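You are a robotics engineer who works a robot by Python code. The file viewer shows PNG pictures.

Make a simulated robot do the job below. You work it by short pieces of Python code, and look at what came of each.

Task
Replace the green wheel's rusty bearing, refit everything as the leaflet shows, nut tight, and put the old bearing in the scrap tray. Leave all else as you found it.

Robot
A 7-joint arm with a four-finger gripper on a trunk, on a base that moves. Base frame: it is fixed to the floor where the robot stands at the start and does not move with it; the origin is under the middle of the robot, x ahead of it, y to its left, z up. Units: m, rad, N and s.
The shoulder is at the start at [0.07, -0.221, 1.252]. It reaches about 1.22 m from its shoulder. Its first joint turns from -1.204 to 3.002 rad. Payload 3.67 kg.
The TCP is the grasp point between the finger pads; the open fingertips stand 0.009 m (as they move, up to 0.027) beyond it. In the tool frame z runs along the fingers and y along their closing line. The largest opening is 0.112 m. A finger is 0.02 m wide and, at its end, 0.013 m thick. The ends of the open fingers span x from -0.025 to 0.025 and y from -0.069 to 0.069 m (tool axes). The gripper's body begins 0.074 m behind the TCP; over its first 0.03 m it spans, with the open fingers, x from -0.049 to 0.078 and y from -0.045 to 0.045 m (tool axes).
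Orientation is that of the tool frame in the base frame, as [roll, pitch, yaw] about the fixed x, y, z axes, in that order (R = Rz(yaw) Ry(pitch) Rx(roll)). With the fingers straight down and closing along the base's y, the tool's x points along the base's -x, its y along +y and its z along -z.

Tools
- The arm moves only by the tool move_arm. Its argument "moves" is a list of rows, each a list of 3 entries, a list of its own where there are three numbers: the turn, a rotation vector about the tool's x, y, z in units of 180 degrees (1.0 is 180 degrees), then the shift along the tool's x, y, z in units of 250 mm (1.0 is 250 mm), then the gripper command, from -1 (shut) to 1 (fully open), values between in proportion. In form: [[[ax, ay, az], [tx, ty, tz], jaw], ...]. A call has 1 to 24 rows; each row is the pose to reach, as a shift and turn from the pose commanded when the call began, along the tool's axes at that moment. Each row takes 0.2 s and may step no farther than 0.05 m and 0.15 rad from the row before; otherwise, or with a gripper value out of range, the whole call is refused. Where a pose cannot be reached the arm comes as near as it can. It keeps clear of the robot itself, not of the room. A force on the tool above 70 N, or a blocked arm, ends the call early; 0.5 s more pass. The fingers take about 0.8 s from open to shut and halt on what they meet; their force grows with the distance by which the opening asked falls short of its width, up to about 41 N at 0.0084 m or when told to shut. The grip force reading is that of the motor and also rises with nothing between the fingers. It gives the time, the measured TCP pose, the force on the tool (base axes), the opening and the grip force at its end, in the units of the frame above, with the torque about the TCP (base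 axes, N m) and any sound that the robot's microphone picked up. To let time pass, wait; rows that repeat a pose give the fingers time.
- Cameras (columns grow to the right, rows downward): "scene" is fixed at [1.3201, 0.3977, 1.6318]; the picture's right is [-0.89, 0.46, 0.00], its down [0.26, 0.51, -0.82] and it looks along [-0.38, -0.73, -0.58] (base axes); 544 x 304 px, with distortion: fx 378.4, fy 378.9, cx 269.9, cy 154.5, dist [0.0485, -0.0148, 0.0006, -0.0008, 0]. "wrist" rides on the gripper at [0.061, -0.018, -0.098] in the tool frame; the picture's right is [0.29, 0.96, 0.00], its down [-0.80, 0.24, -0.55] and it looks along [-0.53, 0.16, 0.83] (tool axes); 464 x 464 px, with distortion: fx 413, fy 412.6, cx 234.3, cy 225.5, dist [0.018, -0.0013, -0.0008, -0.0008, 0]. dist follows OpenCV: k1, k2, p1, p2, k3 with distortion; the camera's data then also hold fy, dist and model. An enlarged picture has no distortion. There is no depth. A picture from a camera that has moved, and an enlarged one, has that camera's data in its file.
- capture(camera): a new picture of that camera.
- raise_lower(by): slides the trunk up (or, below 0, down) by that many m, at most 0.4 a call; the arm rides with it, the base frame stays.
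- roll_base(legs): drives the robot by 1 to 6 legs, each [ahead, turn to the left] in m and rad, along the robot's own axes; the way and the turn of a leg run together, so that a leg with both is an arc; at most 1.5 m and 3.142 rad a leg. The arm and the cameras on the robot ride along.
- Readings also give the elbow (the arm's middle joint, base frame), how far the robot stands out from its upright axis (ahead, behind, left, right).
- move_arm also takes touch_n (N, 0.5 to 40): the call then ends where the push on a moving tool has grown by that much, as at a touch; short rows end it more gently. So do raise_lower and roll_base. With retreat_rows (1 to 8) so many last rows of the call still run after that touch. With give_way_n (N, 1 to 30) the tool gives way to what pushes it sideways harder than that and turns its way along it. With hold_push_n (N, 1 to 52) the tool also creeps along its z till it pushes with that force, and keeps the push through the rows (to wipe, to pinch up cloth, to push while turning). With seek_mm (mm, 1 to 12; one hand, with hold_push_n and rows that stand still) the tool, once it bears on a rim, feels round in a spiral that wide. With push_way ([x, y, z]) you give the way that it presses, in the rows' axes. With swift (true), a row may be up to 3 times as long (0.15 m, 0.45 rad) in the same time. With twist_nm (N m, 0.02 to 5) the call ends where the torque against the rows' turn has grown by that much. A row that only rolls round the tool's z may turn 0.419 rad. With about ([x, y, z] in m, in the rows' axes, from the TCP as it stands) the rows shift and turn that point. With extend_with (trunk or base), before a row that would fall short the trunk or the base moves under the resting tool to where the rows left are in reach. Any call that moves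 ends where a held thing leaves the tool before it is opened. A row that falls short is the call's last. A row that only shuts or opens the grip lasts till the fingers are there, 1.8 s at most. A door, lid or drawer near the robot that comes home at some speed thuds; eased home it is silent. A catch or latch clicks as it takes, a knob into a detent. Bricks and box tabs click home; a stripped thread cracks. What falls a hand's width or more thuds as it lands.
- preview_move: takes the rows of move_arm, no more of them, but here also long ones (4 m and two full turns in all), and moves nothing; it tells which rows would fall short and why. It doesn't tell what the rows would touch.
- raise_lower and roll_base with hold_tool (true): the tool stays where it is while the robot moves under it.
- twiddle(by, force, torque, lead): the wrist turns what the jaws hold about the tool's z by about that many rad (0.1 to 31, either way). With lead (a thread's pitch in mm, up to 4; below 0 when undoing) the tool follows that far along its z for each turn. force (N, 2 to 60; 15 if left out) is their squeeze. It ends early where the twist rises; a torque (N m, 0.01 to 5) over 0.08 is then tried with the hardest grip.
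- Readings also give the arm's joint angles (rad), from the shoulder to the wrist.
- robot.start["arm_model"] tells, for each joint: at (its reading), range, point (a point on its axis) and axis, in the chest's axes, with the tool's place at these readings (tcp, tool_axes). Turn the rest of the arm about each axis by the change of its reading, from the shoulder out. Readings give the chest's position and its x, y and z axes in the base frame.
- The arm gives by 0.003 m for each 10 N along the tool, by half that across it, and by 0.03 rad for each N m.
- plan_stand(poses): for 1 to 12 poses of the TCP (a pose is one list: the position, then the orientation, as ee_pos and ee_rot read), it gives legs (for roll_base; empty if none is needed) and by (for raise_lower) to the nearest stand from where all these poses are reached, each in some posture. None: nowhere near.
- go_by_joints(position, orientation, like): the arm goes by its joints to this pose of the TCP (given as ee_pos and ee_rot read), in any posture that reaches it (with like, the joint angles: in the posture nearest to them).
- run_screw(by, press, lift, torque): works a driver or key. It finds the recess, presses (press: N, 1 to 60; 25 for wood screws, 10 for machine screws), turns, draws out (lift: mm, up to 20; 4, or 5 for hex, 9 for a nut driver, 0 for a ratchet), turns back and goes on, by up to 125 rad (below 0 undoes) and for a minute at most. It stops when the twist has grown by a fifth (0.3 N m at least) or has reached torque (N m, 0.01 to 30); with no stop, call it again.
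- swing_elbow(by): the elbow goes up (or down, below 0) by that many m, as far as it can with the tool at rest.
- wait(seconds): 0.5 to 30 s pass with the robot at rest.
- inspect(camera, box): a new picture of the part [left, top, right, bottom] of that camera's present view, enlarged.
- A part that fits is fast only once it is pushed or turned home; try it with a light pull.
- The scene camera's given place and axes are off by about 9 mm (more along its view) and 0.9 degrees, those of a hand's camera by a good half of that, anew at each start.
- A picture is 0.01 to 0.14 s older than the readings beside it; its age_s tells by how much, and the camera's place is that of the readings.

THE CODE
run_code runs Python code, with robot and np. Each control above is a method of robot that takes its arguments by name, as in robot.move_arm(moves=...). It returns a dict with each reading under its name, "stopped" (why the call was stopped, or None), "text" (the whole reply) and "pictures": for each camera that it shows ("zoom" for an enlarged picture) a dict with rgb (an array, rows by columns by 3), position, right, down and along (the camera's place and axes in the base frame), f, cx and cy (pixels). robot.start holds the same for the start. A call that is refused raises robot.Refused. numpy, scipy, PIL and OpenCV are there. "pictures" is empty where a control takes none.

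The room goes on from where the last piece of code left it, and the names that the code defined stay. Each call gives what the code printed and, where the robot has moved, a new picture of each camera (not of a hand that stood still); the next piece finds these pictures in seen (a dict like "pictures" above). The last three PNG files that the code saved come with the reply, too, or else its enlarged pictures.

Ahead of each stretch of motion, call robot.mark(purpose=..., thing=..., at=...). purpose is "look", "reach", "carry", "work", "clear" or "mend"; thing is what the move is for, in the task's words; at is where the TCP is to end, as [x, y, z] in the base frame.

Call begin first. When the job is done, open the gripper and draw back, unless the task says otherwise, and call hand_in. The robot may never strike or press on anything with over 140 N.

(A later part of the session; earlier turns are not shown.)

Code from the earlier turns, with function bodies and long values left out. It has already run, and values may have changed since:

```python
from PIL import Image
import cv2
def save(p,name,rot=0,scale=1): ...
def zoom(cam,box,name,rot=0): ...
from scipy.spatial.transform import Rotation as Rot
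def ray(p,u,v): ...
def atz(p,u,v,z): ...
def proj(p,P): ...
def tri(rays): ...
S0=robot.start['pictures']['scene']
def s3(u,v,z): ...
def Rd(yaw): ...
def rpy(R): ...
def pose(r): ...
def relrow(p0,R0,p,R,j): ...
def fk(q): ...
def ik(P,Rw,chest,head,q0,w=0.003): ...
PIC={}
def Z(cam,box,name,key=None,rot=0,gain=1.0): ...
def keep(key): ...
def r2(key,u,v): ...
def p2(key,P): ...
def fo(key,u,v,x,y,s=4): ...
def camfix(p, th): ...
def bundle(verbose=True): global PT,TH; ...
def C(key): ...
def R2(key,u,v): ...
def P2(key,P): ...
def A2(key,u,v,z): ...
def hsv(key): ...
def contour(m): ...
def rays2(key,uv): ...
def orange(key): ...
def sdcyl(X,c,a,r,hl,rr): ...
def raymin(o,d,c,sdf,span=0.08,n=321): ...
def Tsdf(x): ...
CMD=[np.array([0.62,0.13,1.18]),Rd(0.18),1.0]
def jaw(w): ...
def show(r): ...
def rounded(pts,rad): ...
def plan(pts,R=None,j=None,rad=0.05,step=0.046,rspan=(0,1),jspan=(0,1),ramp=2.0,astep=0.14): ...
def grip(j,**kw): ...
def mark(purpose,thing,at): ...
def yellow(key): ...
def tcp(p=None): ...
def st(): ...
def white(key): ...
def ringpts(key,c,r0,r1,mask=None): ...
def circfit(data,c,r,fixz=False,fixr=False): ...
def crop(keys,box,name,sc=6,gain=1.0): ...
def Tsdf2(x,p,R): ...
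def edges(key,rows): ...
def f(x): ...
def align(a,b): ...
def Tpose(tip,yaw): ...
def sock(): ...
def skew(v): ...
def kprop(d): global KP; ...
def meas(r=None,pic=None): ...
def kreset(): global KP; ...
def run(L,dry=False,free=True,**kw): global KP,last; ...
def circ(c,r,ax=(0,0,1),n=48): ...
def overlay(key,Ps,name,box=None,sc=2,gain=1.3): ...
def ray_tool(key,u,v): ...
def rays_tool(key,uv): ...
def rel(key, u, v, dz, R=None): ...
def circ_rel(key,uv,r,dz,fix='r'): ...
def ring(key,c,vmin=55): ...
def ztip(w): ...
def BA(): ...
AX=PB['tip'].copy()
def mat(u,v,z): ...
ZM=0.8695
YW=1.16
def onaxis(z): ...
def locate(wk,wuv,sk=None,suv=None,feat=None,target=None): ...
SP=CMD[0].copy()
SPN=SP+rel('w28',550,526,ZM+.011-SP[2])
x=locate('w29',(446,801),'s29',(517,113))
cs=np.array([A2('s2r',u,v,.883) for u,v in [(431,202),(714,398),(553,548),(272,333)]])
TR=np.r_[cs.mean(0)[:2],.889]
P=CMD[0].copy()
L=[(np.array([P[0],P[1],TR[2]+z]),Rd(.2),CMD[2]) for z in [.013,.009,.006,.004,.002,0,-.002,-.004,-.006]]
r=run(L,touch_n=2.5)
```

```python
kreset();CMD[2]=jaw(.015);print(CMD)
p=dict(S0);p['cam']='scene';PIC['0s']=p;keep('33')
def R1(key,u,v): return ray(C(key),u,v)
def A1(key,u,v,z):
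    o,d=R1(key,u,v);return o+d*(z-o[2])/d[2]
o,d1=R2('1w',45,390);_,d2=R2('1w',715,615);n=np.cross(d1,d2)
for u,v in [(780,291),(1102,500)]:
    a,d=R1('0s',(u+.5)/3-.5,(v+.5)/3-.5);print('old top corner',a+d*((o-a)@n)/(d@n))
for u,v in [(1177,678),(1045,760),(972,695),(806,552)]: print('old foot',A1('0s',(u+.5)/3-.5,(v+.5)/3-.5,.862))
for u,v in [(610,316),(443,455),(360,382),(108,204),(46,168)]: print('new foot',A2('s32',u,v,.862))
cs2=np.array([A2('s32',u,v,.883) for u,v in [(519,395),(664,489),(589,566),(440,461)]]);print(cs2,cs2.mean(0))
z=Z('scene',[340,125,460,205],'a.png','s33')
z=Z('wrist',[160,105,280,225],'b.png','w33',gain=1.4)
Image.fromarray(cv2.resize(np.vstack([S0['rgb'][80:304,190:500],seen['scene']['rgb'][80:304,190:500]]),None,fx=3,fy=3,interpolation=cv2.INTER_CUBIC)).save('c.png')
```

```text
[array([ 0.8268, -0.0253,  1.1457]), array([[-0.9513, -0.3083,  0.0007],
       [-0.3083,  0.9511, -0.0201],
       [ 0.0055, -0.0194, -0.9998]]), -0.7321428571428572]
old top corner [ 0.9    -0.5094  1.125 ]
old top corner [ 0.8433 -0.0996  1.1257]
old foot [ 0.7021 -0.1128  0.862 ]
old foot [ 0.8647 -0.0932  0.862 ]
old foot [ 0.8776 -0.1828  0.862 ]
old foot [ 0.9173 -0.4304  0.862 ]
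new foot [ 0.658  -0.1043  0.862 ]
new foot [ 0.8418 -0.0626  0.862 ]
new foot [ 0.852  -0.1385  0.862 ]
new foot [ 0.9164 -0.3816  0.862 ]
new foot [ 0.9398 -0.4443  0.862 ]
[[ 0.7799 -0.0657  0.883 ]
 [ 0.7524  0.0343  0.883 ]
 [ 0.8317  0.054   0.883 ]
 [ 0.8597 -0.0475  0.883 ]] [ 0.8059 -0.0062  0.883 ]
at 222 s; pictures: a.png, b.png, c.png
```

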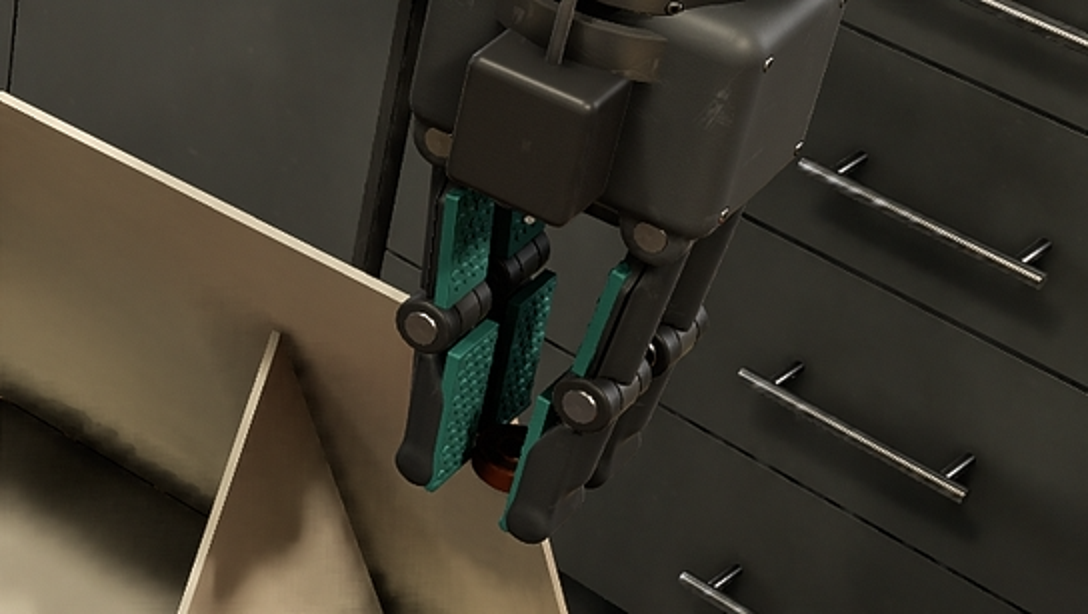

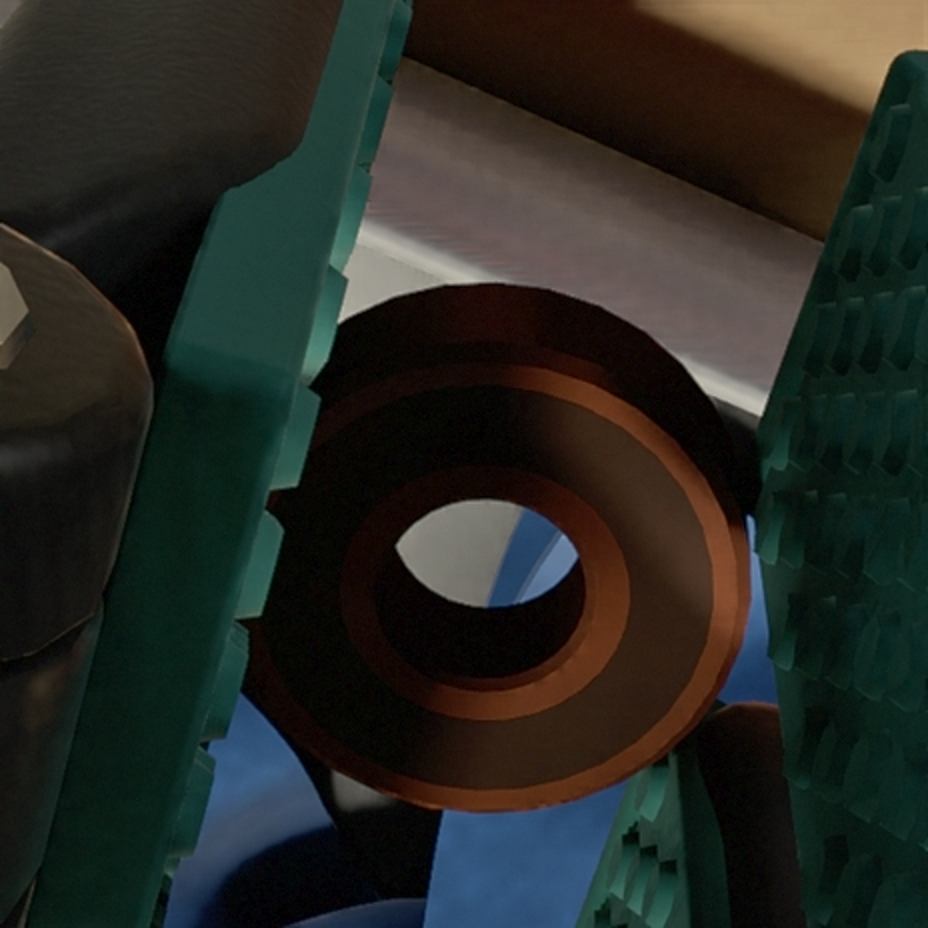

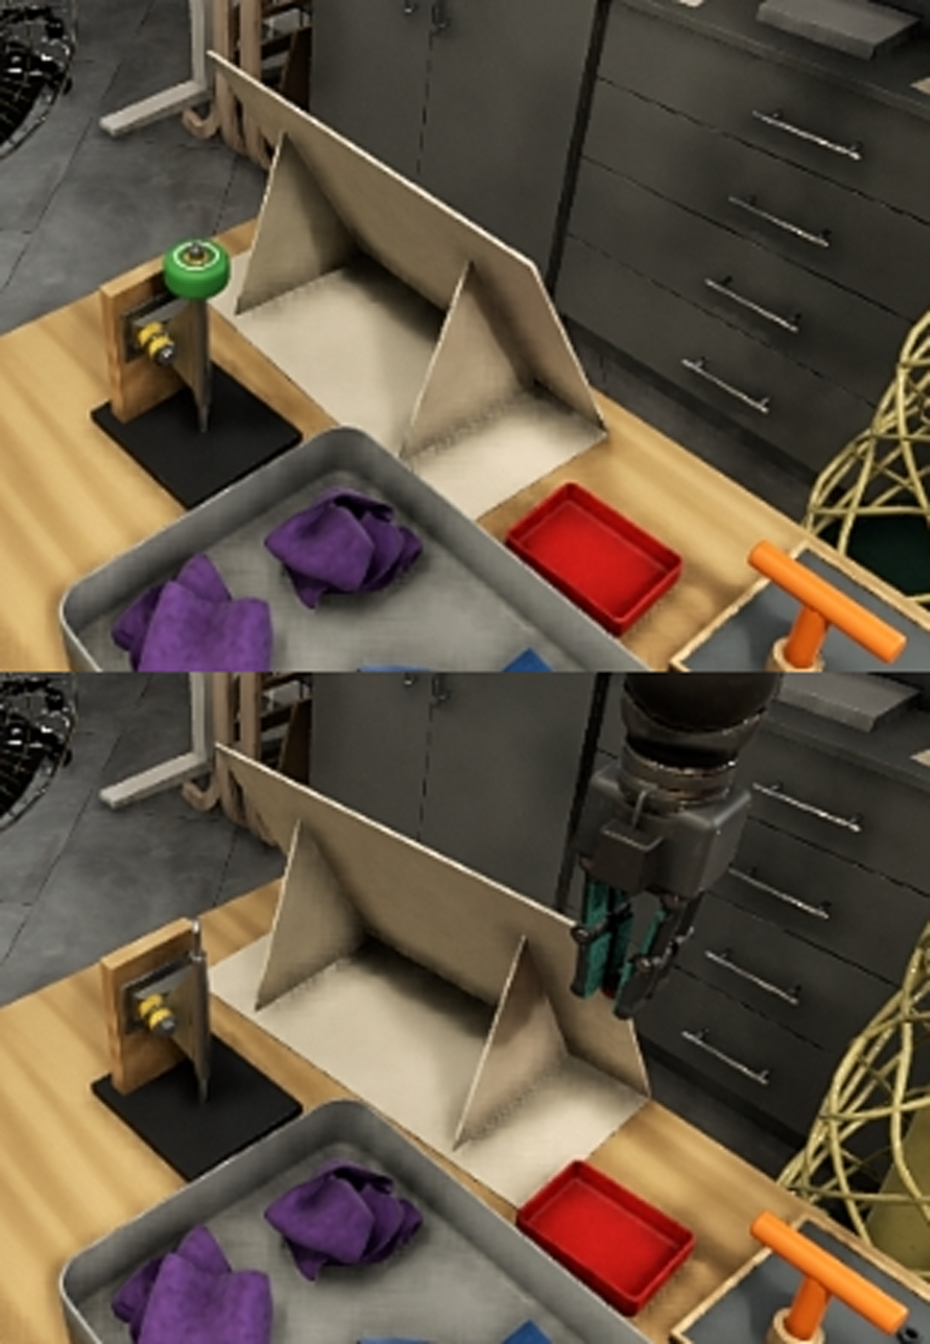

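```python
z=Z('scene',[245,90,425,192],'a.png','s34a')
z=Z('scene',[245,165,425,267],'b.png','s34b')
z=Z('wrist',[0,0,260,260],'c.png','w34',gain=1.3)
```

```text
at 222 s; pictures: a.png, b.png, c.png
```

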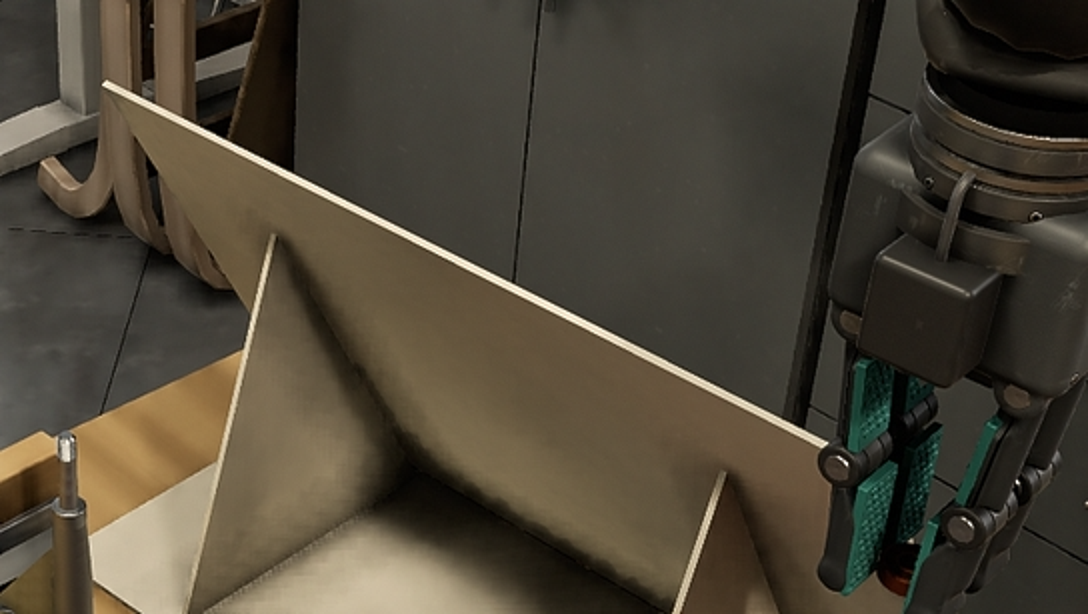

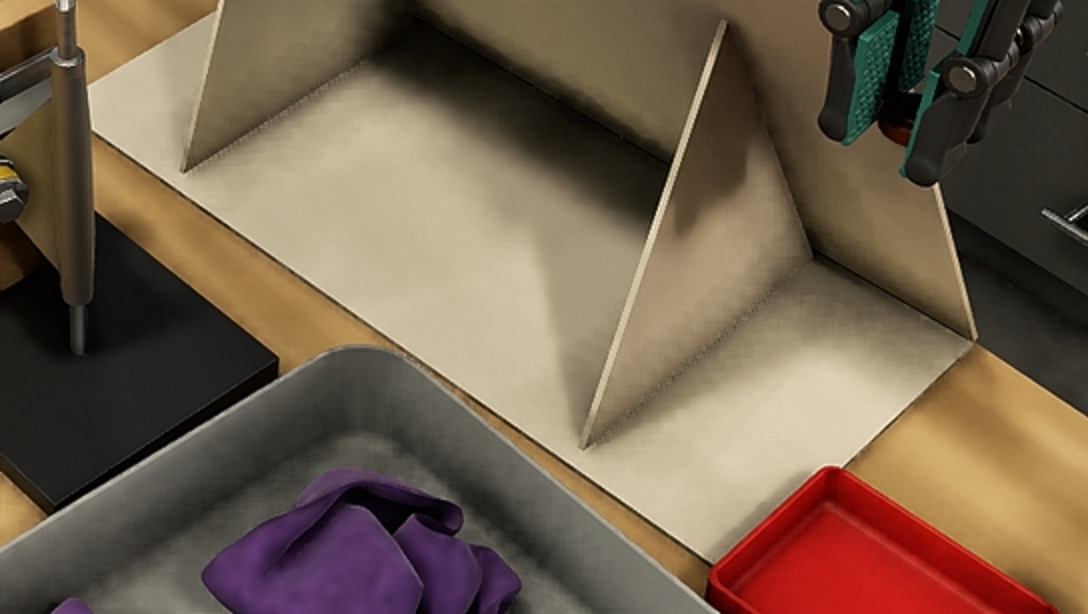

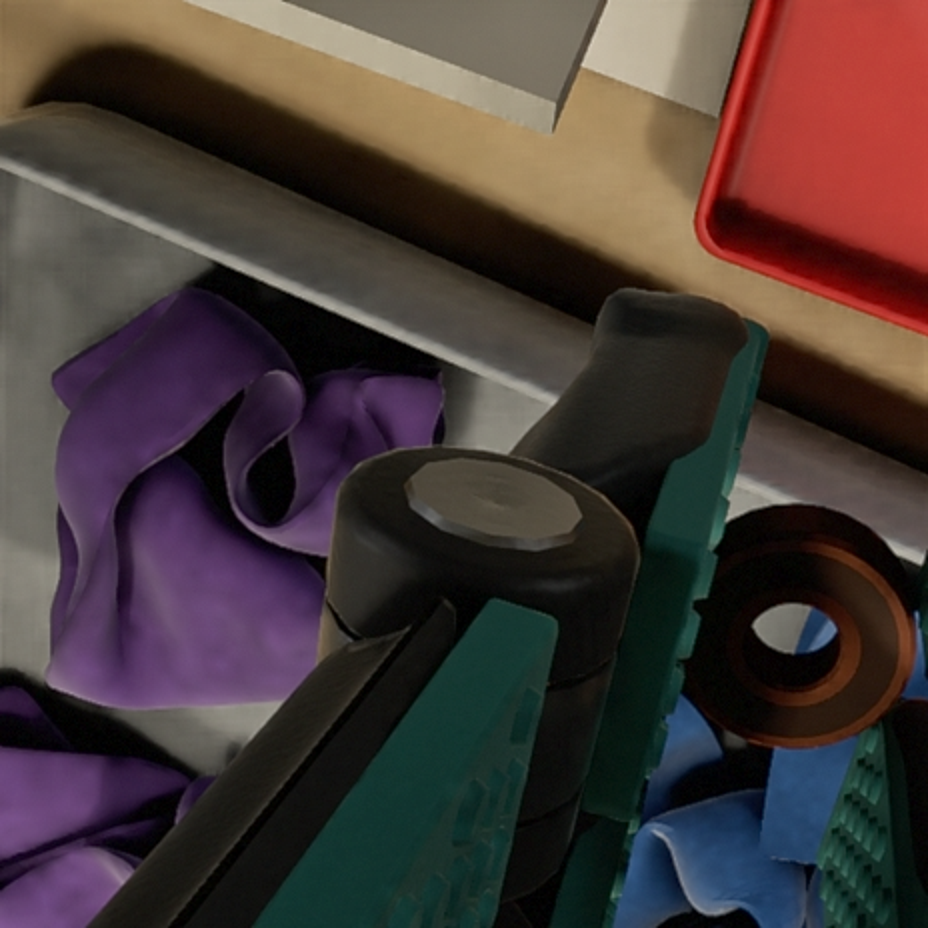

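```python
old=np.array([A2('s4',625,55,1.125),A2('s1',683,527,.862),A2('s2r',528,82,.861)])
new=np.array([A2('s34a',106,83,1.125),A2('s34b',184,173,.862),A2('s34b',974,344,.861)])
def rigid(a,b):
    a=a[:,:2];b=b[:,:2];A=a-a.mean(0);B=b-b.mean(0)
    t=np.arctan2((A[:,0]*B[:,1]-A[:,1]*B[:,0]).sum(),(A*B).sum());M=np.array([[np.cos(t),-np.sin(t)],[np.sin(t),np.cos(t)]])
    return t,(lambda P:(np.array(P)[:2]-a.mean(0))@M.T+b.mean(0)),B-A@M.T
t,T,e=rigid(old,new);print(old,new,np.degrees(t),e,sep='\n')
print('left gusset foot',A2('s34b',584,449,.862),'top left corner by wrist',A2('w34',553,131,1.123),A2('w34',557,104,1.126),T([.8433,-.0996]))
print('centre',T([.83,-.31])-[.83,-.31])
print('old top-left',A1('0s',(1102+.5)/3-.5,(500+.5)/3-.5,1.125))
print('table edge',A2('s34b',985,347,.86),A2('s34b',1086,423,.86),A2('s2r',560,5,.86))
print('stand plate',A2('s34b',277,358,.868),A2('s34b',97,212,.868),A2('s34b',55,503,.868))
```

```text
[[ 0.8947 -0.4618  1.125 ]
 [ 0.9202 -0.4237  0.862 ]
 [ 0.6994 -0.114   0.861 ]]
[[ 0.9139 -0.4675  1.125 ]
 [ 0.9206 -0.38    0.862 ]
 [ 0.6577 -0.1052  0.861 ]]
7.244857455989205
[[ 0.0108 -0.0294]
 [-0.003   0.017 ]
 [-0.0078  0.0124]]
left gusset foot [ 0.8527 -0.1376  0.862 ] top left corner by wrist [ 0.8018 -0.0634  1.123 ] [ 0.7993 -0.0638  1.126 ] [ 0.8064 -0.0852]
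centre [-0.0102  0.0144]
old top-left [ 0.8426 -0.1003  1.125 ]
table edge [ 0.6538 -0.102   0.86  ] [ 0.6481 -0.0466  0.86  ] [ 0.6616 -0.1384  0.86  ]
stand plate [ 0.9463 -0.2431  0.868 ] [ 0.9747 -0.3691  0.868 ] [ 1.0713 -0.2151  0.868 ]
at 222 s; pictures: none, as the robot has not moved
```

```python
u_=np.array([np.cos(.27),np.sin(.27),0]);v_=np.array([-np.sin(.27),np.cos(.27),0])
TR=np.r_[cs2.mean(0)[:2],.890]+v_*.012
RT=Rot.from_rotvec(-u_*.07).as_matrix()@Rd(.24);print(TR,RT[:,2],TR-.22*RT[:,2])
mark('carry','rusty bearing to the scrap tray',TR)
L=plan([np.r_[(TR+v_*.022)[:2],1.14],TR+v_*.004+[0,0,.06]],RT,None,rad=[.025],rspan=(.05,.3),ramp=3,step=.03)
run(L,dry=True)
r=run(L);st()
z=Z('scene',[330,110,500,300],'a.png','s35')
```

```text
[0.8027 0.0053 0.89  ] [ 0.0187 -0.0674 -0.9976] [0.7986 0.0202 1.1095]
12 every row is in reach
t 225.9 p [0.8079 0.0082 0.9454] yaw 0.248 tilt [ 0.0141 -0.0681] F [0.0, -0.3, -0.6] M [-0.03, 0.02, -0.02] w 0.0186 g 14.5 q [2.384, 0.002, 0.141, 2.058, -0.469, -0.38, 0.545]  
    joints allow a turn about the tool's z of : [1.92, -4.189]
    stops so far : 1, the hardest at 78 N
   meas-cmd mm [ 5.6 -0.4 -3.7] mrad [-1.9  5.4  7.9] -> corr [ 3.8 -0.4 -2.3 -1.8 -5.   2.7]
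TCP [0.8066 0.0094 0.9472] yaw 0.2483 tilt [ 0.0135 -0.0702] err mm [ 1.2063  0.6009 -0.4706]
at 226 s; pictures: scene, wrist, a.png
```

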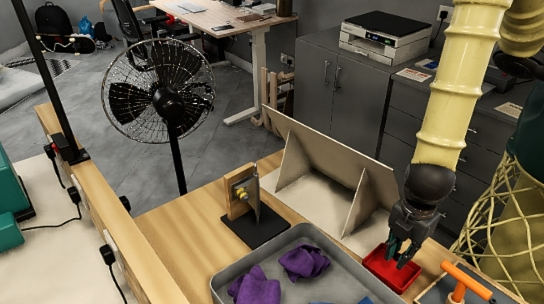

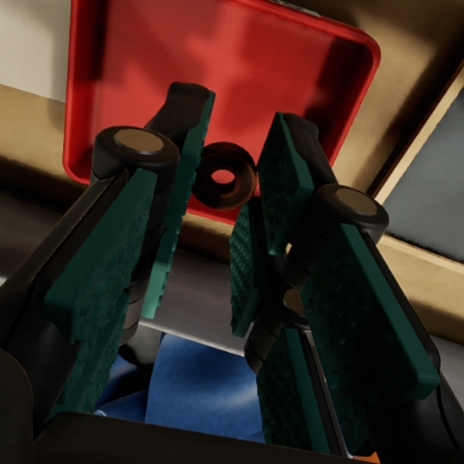

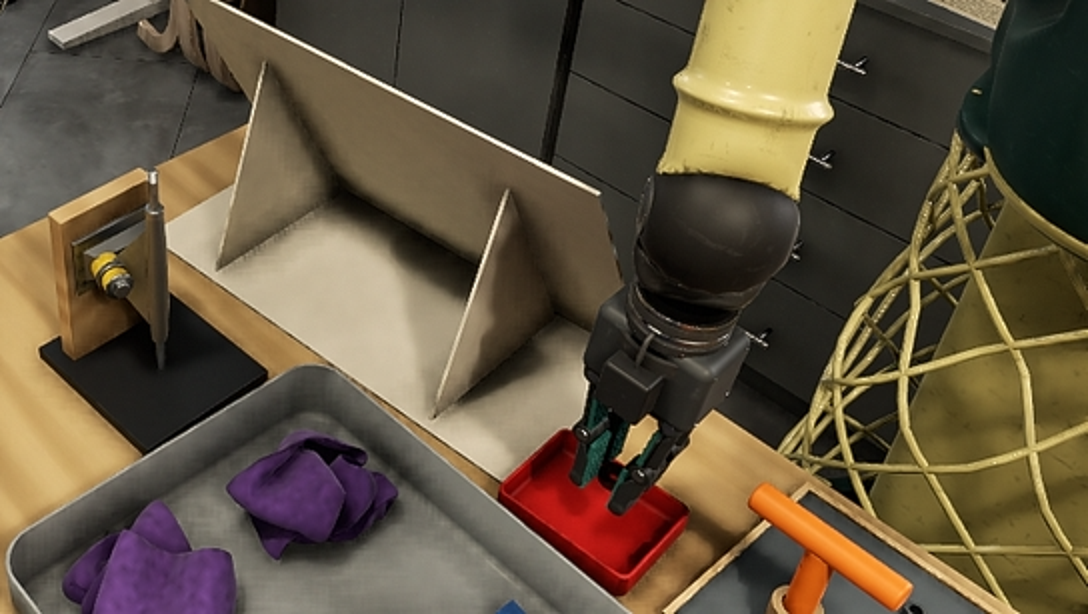

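```python
P=CMD[0].copy()
L=[(np.r_[P[:2]+(TR-P)[:2]*min(1,(i+1)/6),z],RT,CMD[2]) for i,z in enumerate(list(np.linspace(P[2],.896,11)[1:])+[.894,.892,.890,.888,.886,.884])]
r=run(L,touch_n=2.5);st()
z=Z('scene',[335,215,455,295],'a.png','s36')
```

```text
t 229.1 p [0.8044 0.0051 0.8936] yaw 0.248 tilt [ 0.0151 -0.0679] F [0.0, 0.0, 0.3] M [-0.02, -0.03, -0.03] w 0.0186 g 14.2 q [2.288, -0.037, 0.11, 2.042, -0.471, -0.286, 0.555] STOP stopped in row 13: the force on the tool changed by as much as was asked; the commanded pose now lies on the row's line, as far along as the tool got
    joints allow a turn about the tool's z of : [2.269, -4.189]
    stops so far : 1, the hardest at 78 N
    stopped in row 13 : the force on the tool changed by as much as was asked; the commanded pose now lies on the row's line, as far along as the tool got
   meas-cmd mm [1.2 0.1 0. ] mrad [-0.9  4.2  7.9] -> corr [ 0.5  0.   0.  -0.1  0.2  3.6]
TCP [0.8035 0.0058 0.8925] yaw 0.2483 tilt [ 0.0149 -0.0685] err mm [ 0.2477  0.3976 -0.5441]
at 229 s; pictures: scene, wrist, a.png
```

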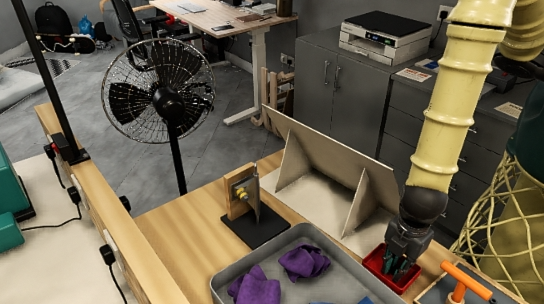

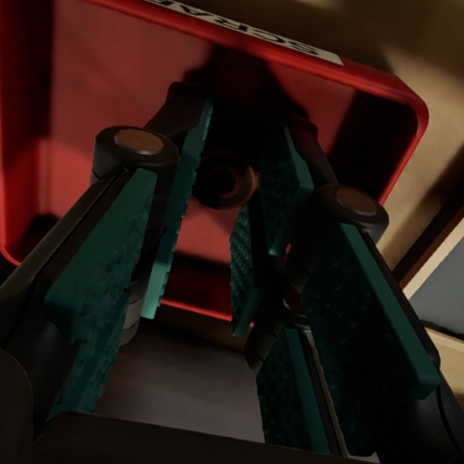

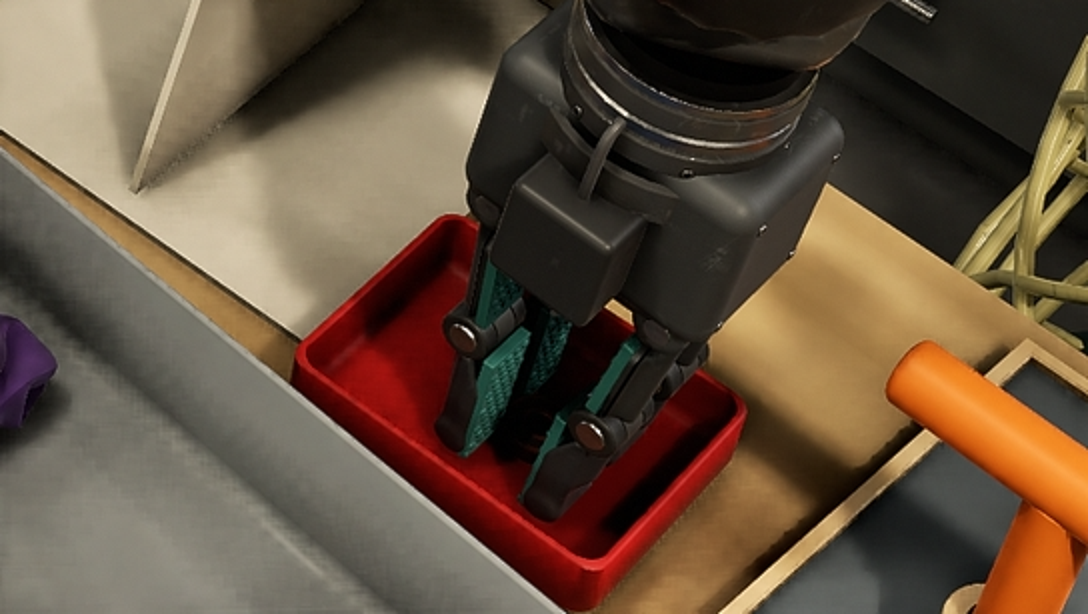

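```python
mark('clear','rusty bearing',CMD[0]+[0,0,.2])
r=grip(jaw(.028))
LA=A2('s34a',106,83,1.125);LB=A2('s35',599,193,1.125);print(LA,LB)
e=(LB-LA)/np.linalg.norm(LB-LA);nu=np.array([e[1],-e[0],0]);ft=A2('s34b',974,341,.862)
ang=np.arctan2((LB-ft)@nu,LB[2]-ft[2]);print(np.degrees(ang),(LB-ft)@e)
s_=nu*np.sin(ang)+np.array([0,0,np.cos(ang)]);RL=np.c_[-e,np.cross(-s_,-e),-s_];LM=(LA+LB)/2
L=plan([CMD[0]+v_*.012+[0,0,.13],np.r_[(CMD[0]+v_*.02)[:2],1.24],LM+s_*.125,LM+s_*.06],RL,jaw(.035),rad=[.04,.07,.04],rspan=(.36,.92),ramp=2.5)
print(min(p[2] for p,_,_ in L if p[1]<-.01))
run(L,dry=True)
```

```text
t 230.1 p [0.8058 0.0074 0.8926] yaw 0.246 tilt [ 0.0164 -0.0655] F [1.1, 0.2, 2.8] M [0.08, -0.05, 0.02] w 0.0283 g 0.0 q [2.29, -0.035, 0.11, 2.042, -0.469, -0.286, 0.555]  
    mean force : [-0.14, -0.18, 2.02]
    joints allow a turn about the tool's z of : [2.269, -4.189]
    stops so far : 1, the hardest at 78 N
   meas-cmd mm [ 2.   1.9 -0.3]
[ 0.9139 -0.4675  1.125 ] [ 0.8016 -0.066   1.125 ]
29.664328950492024 -0.00034861606676641347
1.1771363884426456
21 every row is in reach
at 230 s; pictures: scene, wrist
```

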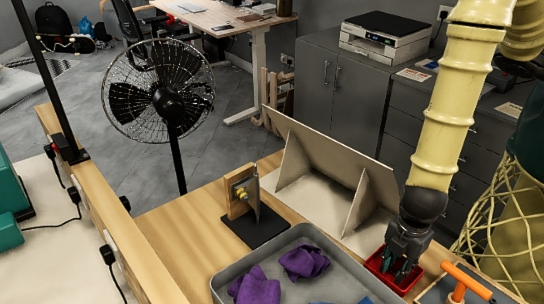

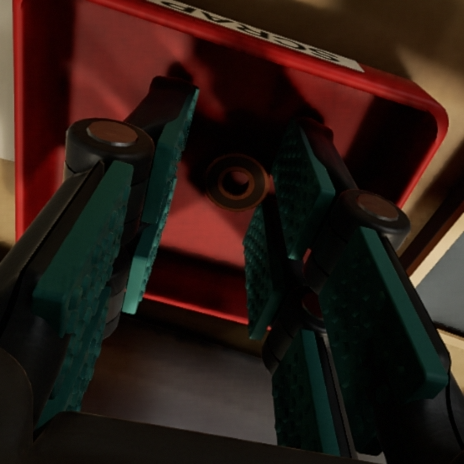

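```python
LEAF=[LA.copy(),LB.copy()]
def obstacles():
    A,B=LEAF;e=(B-A)/np.linalg.norm(B-A);nu=np.array([e[1],-e[0],0]);s=nu*np.sin(ang)+np.array([0,0,np.cos(ang)])
    return {'leaflet':(np.array([A+(B-A)*a-s*b for a in np.linspace(0,1,60) for b in np.linspace(0,.3,40)]),.003),
      'Tbar':(np.array([mat(.119,v,.9645) for v in np.linspace(.012,.098,20)]),.0105),
      'axle':(np.array([onaxis(z) for z in np.linspace(1.0,1.077,20)]),.004),
      'bin':(np.array([mat(.225,v,.93) for v in np.linspace(-.3,.25,100)]),.005)}
def clearance(L):
    out={}
    seq=[tuple(CMD)]+list(L);dense=[]
    for a,b in zip(seq[:-1],seq[1:]):
        rv=Rot.from_matrix(a[1].T@b[1]).as_rotvec()
        dense+=[(a[0]+(b[0]-a[0])*t,a[1]@Rot.from_rotvec(rv*t).as_matrix(),b[2]) for t in (.25,.5,.75,1)]
    for n,(X,rad) in obstacles().items():
        best=9
        for p,R,j in dense:
            h=(j+1)*.028+.003;Y=(X-p)@R
            for lo,hi in [([-.026,-h-.014,-.03],[.026,h+.014,.029]),([-.027,-max(h+.021,.04),-.08],[.027,max(h+.021,.04),-.015]),([-.05,-.047,-.17],[.05,.047,-.074]),([-.085,-.02,-.14],[0,.02,-.085]),([.04,-.045,-.15],[.105,.01,-.08]),([-.05,-.05,-.27],[.05,.05,-.17])]:
                best=min(best,np.linalg.norm(np.maximum(0,np.maximum(lo-Y,Y-hi)),axis=1).min())
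        out[n]=round(float(best-rad),3)
    print('clearance',out);return out
c=clearance(L)
if min(c.values())>.012:
    mark('mend','leaflet stand, knocked out of place',LM)
    r=run(L);st()
    z=Z('scene',[250,70,410,190],'a.png','s37')
```

```text
clearance {'leaflet': 0.028, 'Tbar': 0.03, 'axle': 0.125, 'bin': 0.044}
t 235.4 p [ 0.8891 -0.2572  1.1768] yaw 1.843 tilt [-0.4831 -0.1355] F [-0.7, 0.5, -0.6] M [-0.01, 0.0, 0.02] w 0.0346 g 0.0 q [2.48, 0.778, 0.401, 1.637, -0.782, -1.676, -1.26]  
    joints allow a turn about the tool's z of : [5.411, -1.92]
    stops so far : 1, the hardest at 78 N
   meas-cmd mm [ 2.5  1.3 -0. ] mrad [-2.9  8.1 -0.5] -> corr [ 1.7  0.7  0.1 -1.4  3.1  2.6]
TCP [ 0.8885 -0.2578  1.1775] yaw 1.8431 tilt [-0.4844 -0.1355] err mm [0.44   0.2255 0.2756]
at 235 s; pictures: scene, wrist, a.png
```

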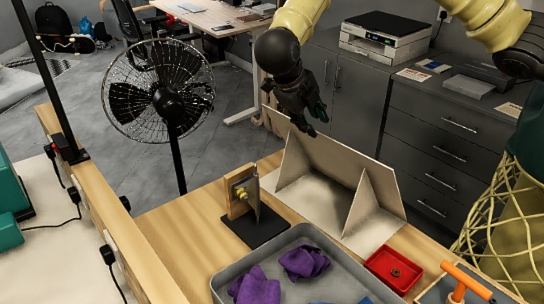

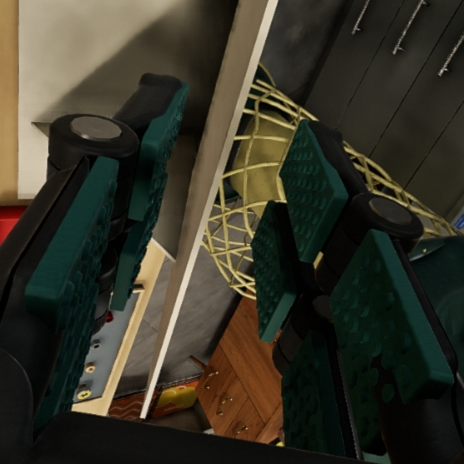

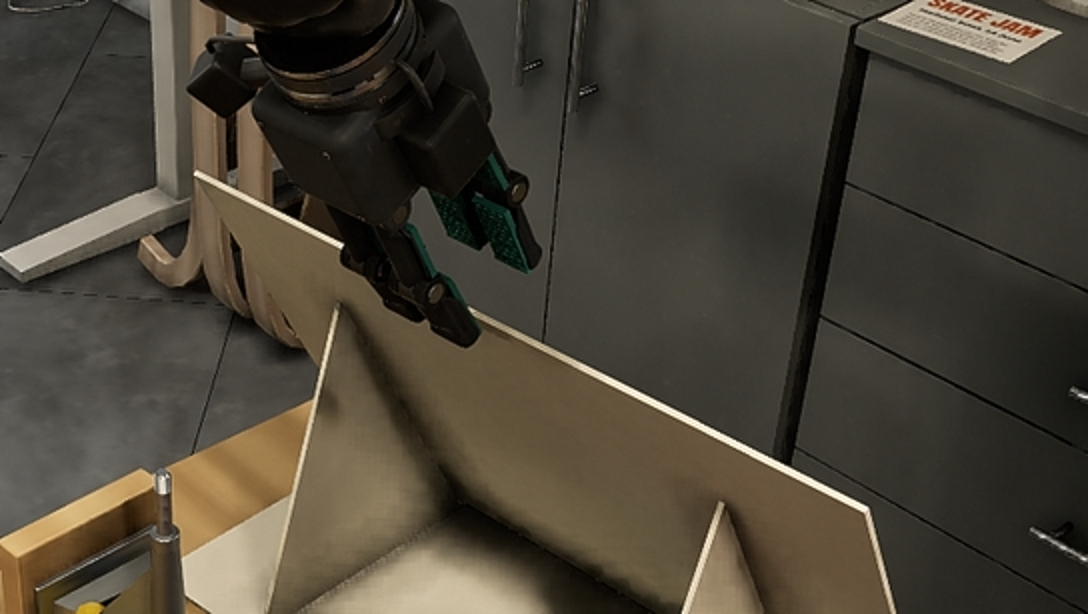

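```python
keep('37');p,R=meas()
ys=[]
for u,v in [(270.5,5),(144,413)]:
    o,d=R1('37w',u,v);o=R.T@(o-p);d=R.T@d;ys.append(o+d*(.06-o[2])/d[2])
print(ys,tri([R1('37w',143,417),R2('s37',866,509)]))
dy=np.interp(0,[ys[1][0],ys[0][0]],[ys[1][1],ys[0][1]]);print(dy)
P=CMD[0]+R@[0,dy,.065]
L=plan([P],RL,jaw(.018),step=.02,jspan=(.6,1))+[(P,RL,jaw(.012)),(P,RL,-1)]
r=run(L,free=False);st()
z=Z('scene',[250,70,410,190],'a.png','s38')
```

```text
[array([0.0481, 0.0022, 0.06  ]), array([-0.1994,  0.0026,  0.06  ])] (array([ 0.8006, -0.0663,  1.1245]), [np.float64(0.0003515493822775245), np.float64(0.0003515493822773443)])
0.002271934673976917
t 237.8 p [ 0.8546 -0.2661  1.12  ] yaw 1.842 tilt [-0.4818 -0.1337] F [1.3, 0.5, -0.1] M [-0.09, 0.02, -0.03] w 0.0033 g 38.2 q [2.482, 0.834, 0.361, 1.756, -0.836, -1.581, -1.213]  
    mean force : [0.05, 0.31, 0.24]
    joints allow a turn about the tool's z of : [5.411, -1.92]
    stops so far : 1, the hardest at 78 N
   meas-cmd mm [-1.2  1.4 -1.5]
TCP [ 0.8524 -0.2658  1.1212] yaw 1.8437 tilt [-0.4814 -0.1331] err mm [-2.291   1.5538 -0.9032]
at 238 s; pictures: scene, wrist, a.png
```

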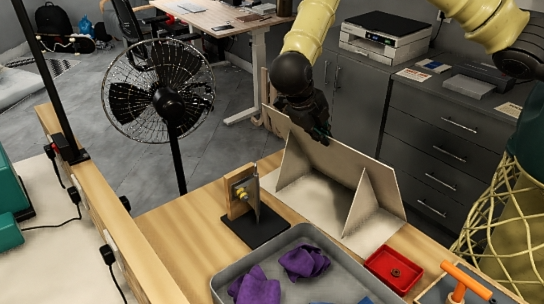

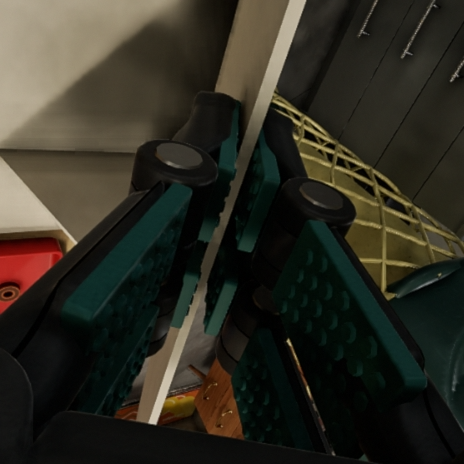

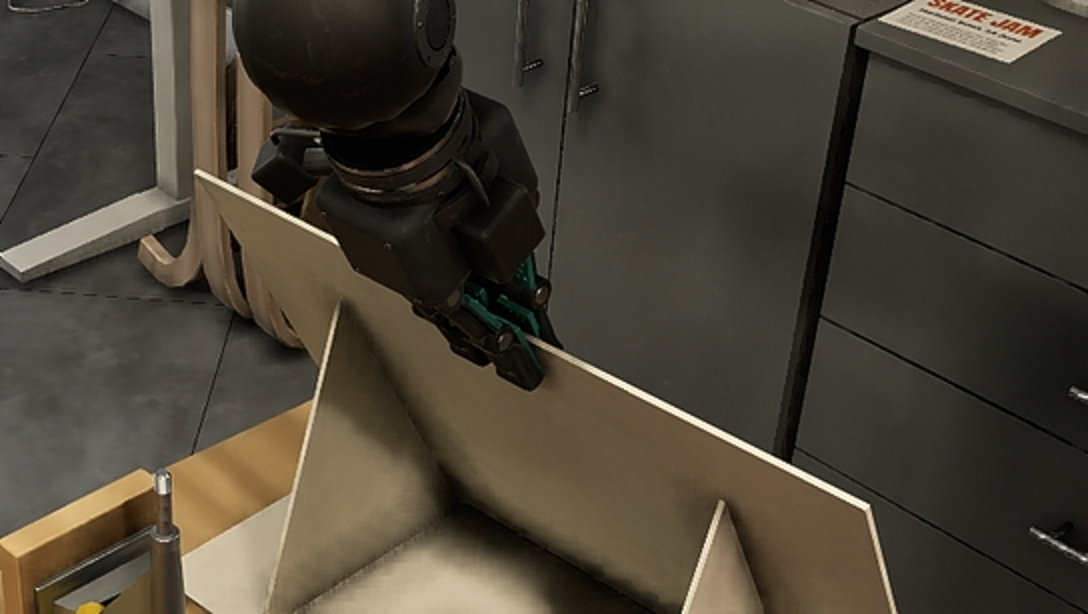

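```python
OA=np.array([.900,-.5094,1.125]);OB=np.array([.8426,-.0985,1.125])
now=np.array([A2('s38',198,171,1.125),A2('s38',868,507,1.125),A2('s34b',974,344,.861),A2('s34b',184,173,.862)])
t,T,e_=rigid(now,np.array([OA,OB,A2('s2r',528,82,.861),A2('s1',683,527,.862)]));print(np.degrees(t),e_)
P0=CMD[0].copy();P=np.r_[T(P0),P0[2]];Rn=Rot.from_euler('z',t).as_matrix()@CMD[1];print(P-P0)
mark('mend','leaflet stand back to its place',P)
L=plan([P0+[0,0,.005],P+[0,0,.005],P],Rn,-1,rad=.003,step=.006,rspan=(.12,.88))
r=run(L,free=False,touch_n=25);st()
z=Z('scene',[250,70,410,190],'a.png','s39')
s=robot.capture(camera='scene')['pictures']['scene']['rgb']
Image.fromarray(cv2.resize(np.vstack([S0['rgb'][80:304,190:500],s[80:304,190:500]]),None,fx=3,fy=3,interpolation=cv2.INTER_CUBIC)).save('c.png')
```

```text
-7.944292401248731 [[ 0.0003  0.0011]
 [-0.0016 -0.0022]
 [ 0.0014  0.0012]
 [-0.0001  0.    ]]
[ 0.0159 -0.0356  0.    ]
t 240.3 p [ 0.8712 -0.302   1.1212] yaw 1.703 tilt [-0.4974 -0.0659] F [0.2, 0.2, -0.2] M [0.29, 0.01, -0.03] w 0.0033 g 37.8 q [2.491, 0.862, 0.318, 1.679, -0.801, -1.597, -1.18]  
    joints allow a turn about the tool's z of : [5.585, -1.92]
    stops so far : 1, the hardest at 78 N
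   meas-cmd mm [ 0.3  1.4 -0.6]
TCP [ 0.8706 -0.301   1.1218] yaw 1.7031 tilt [-0.4992 -0.0656] err mm [-0.0354  1.9512 -0.3518]
at 240 s; pictures: scene, wrist, a.png, c.png
```

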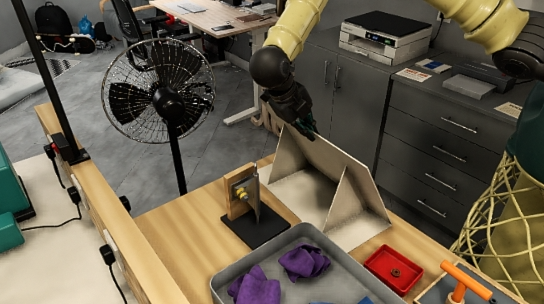

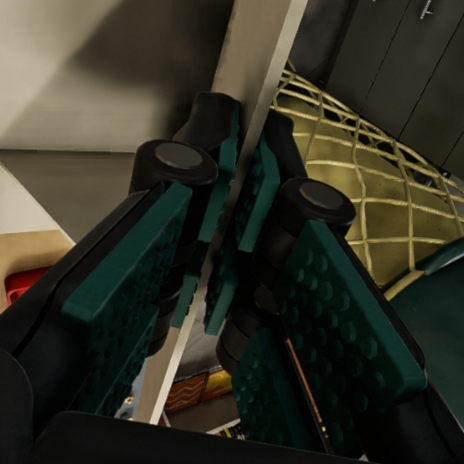

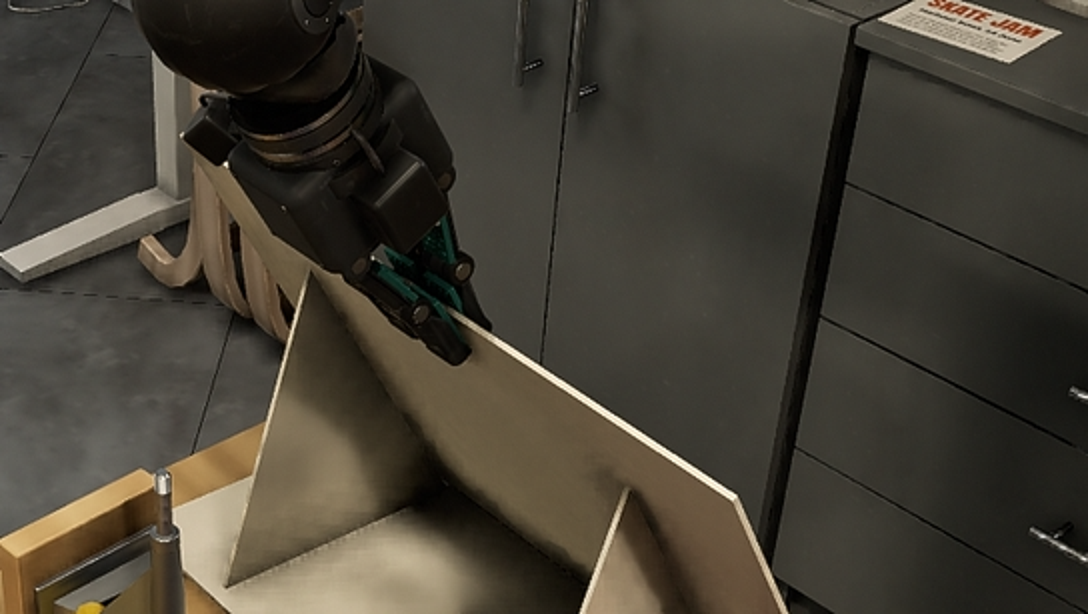

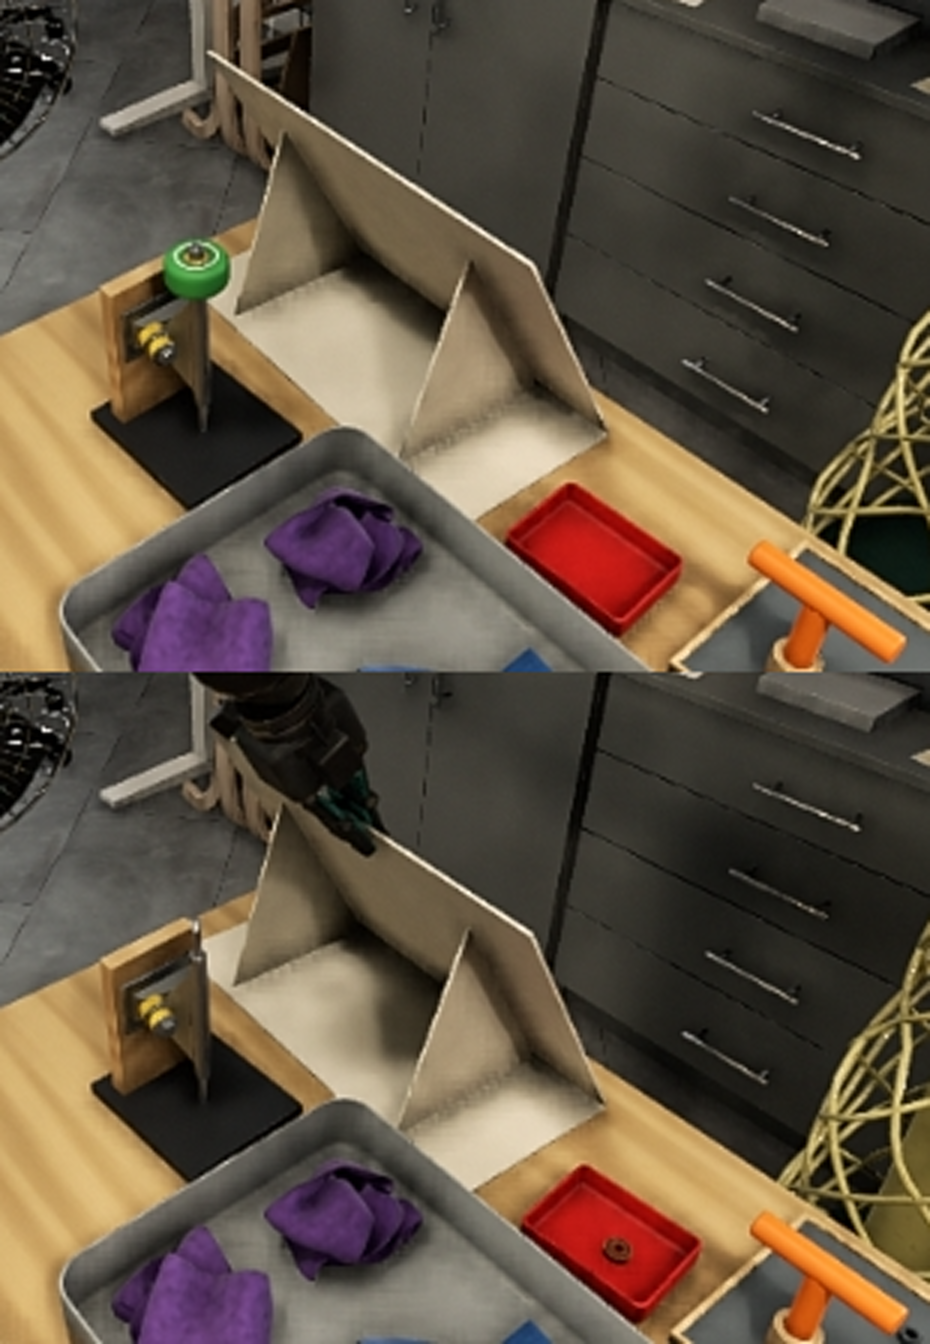

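```python
LEAF=[OA,OB]
mark('clear','leaflet stand',CMD[0]-CMD[1][:,2]*.1)
r=grip(jaw(.034))
p,R=meas(pic=PIC['w16n']);x,e_=circ_rel('w16n',contour(yellow('w16n')),.0094,.8844-p[2],fix='z');print(x,e_)
NB=np.r_[p[:2]+x[:2],.8844];RY=x[2];print(NB)
P=np.r_[NB[:2],.93]
L=plan([CMD[0]-CMD[1][:,2]*.11,np.r_[NB[:2],1.17],P],Rd(YW),jaw(.036),rad=[.04,.17],rspan=(.1,.7),ramp=2.5)
run(L,dry=True);c=clearance(L[3:])
```

```text
t 241.1 p [ 0.8707 -0.3022  1.1198] yaw 1.704 tilt [-0.4967 -0.0646] F [0.0, 0.0, 0.1] M [-0.03, -0.01, -0.01] w 0.0337 g 0.1 q [2.492, 0.864, 0.316, 1.682, -0.805, -1.593, -1.18]  
    mean force : [0.97, -0.05, 0.04]
    joints allow a turn about the tool's z of : [5.585, -1.92]
    stops so far : 1, the hardest at 78 N
   meas-cmd mm [-0.1  0.6 -1.8] mrad [ 0.9  5.9 -0.5] -> corr [-0.   0.1 -0.7  0.8  1.  -0.3]
[-0.0201  0.1062  0.0094] 0.026516193516311348
[0.6527 0.2716 0.8844]
23 every row is in reach
clearance {'leaflet': -0.003, 'Tbar': 0.079, 'axle': 0.114, 'bin': 0.132}
at 241 s; pictures: scene, wrist
```

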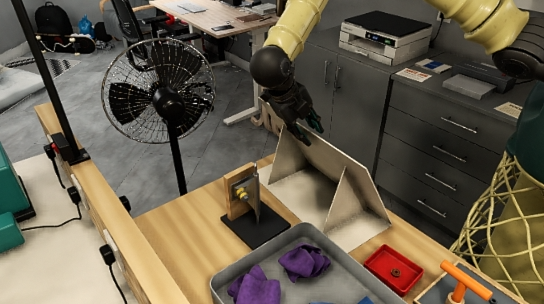

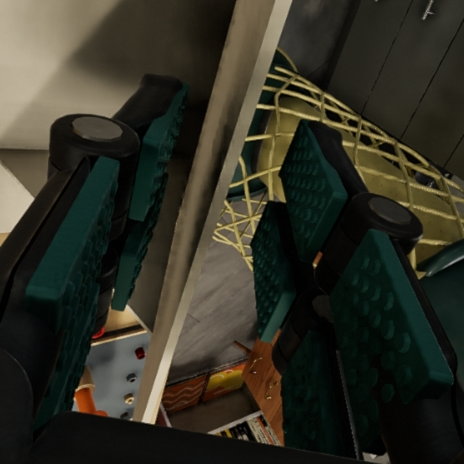

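```python
def clear_from(L,i):
    sv=list(CMD);CMD[:]=L[i];c=clearance(L[i+1:]);CMD[:]=sv;return c
c=clear_from(L,2)
if min(c.values())>.02:
    mark('reach','new bearing',np.r_[NB[:2],.9038])
    r=run(L);st()
    z=Z('wrist',[165,85,285,205],'a.png','w40')
```

```text
clearance {'leaflet': 0.034, 'Tbar': 0.079, 'axle': 0.122, 'bin': 0.132}
t 246.9 p [0.6533 0.2723 0.9284] yaw 1.156 tilt [-0.0023 -0.0012] F [0.4, 0.7, -0.4] M [0.01, 0.02, -0.03] w 0.0337 g 0.1 q [2.353, -0.278, 0.553, 2.0, -0.571, -0.396, 0.206]  
    joints allow a turn about the tool's z of : [0.0, -3.665]
    stops so far : 1, the hardest at 78 N
   meas-cmd mm [ 0.8  0.4 -1.7] mrad [-2.   1.8 -4.4] -> corr [ 0.6  0.1 -1.  -1.5 -0.2 -1.2]
TCP [0.6536 0.2718 0.9281] yaw 1.1556 tilt [-0.0013 -0.0028] err mm [ 0.3077  0.0743 -0.8979]
at 247 s; pictures: scene, wrist, a.png
```

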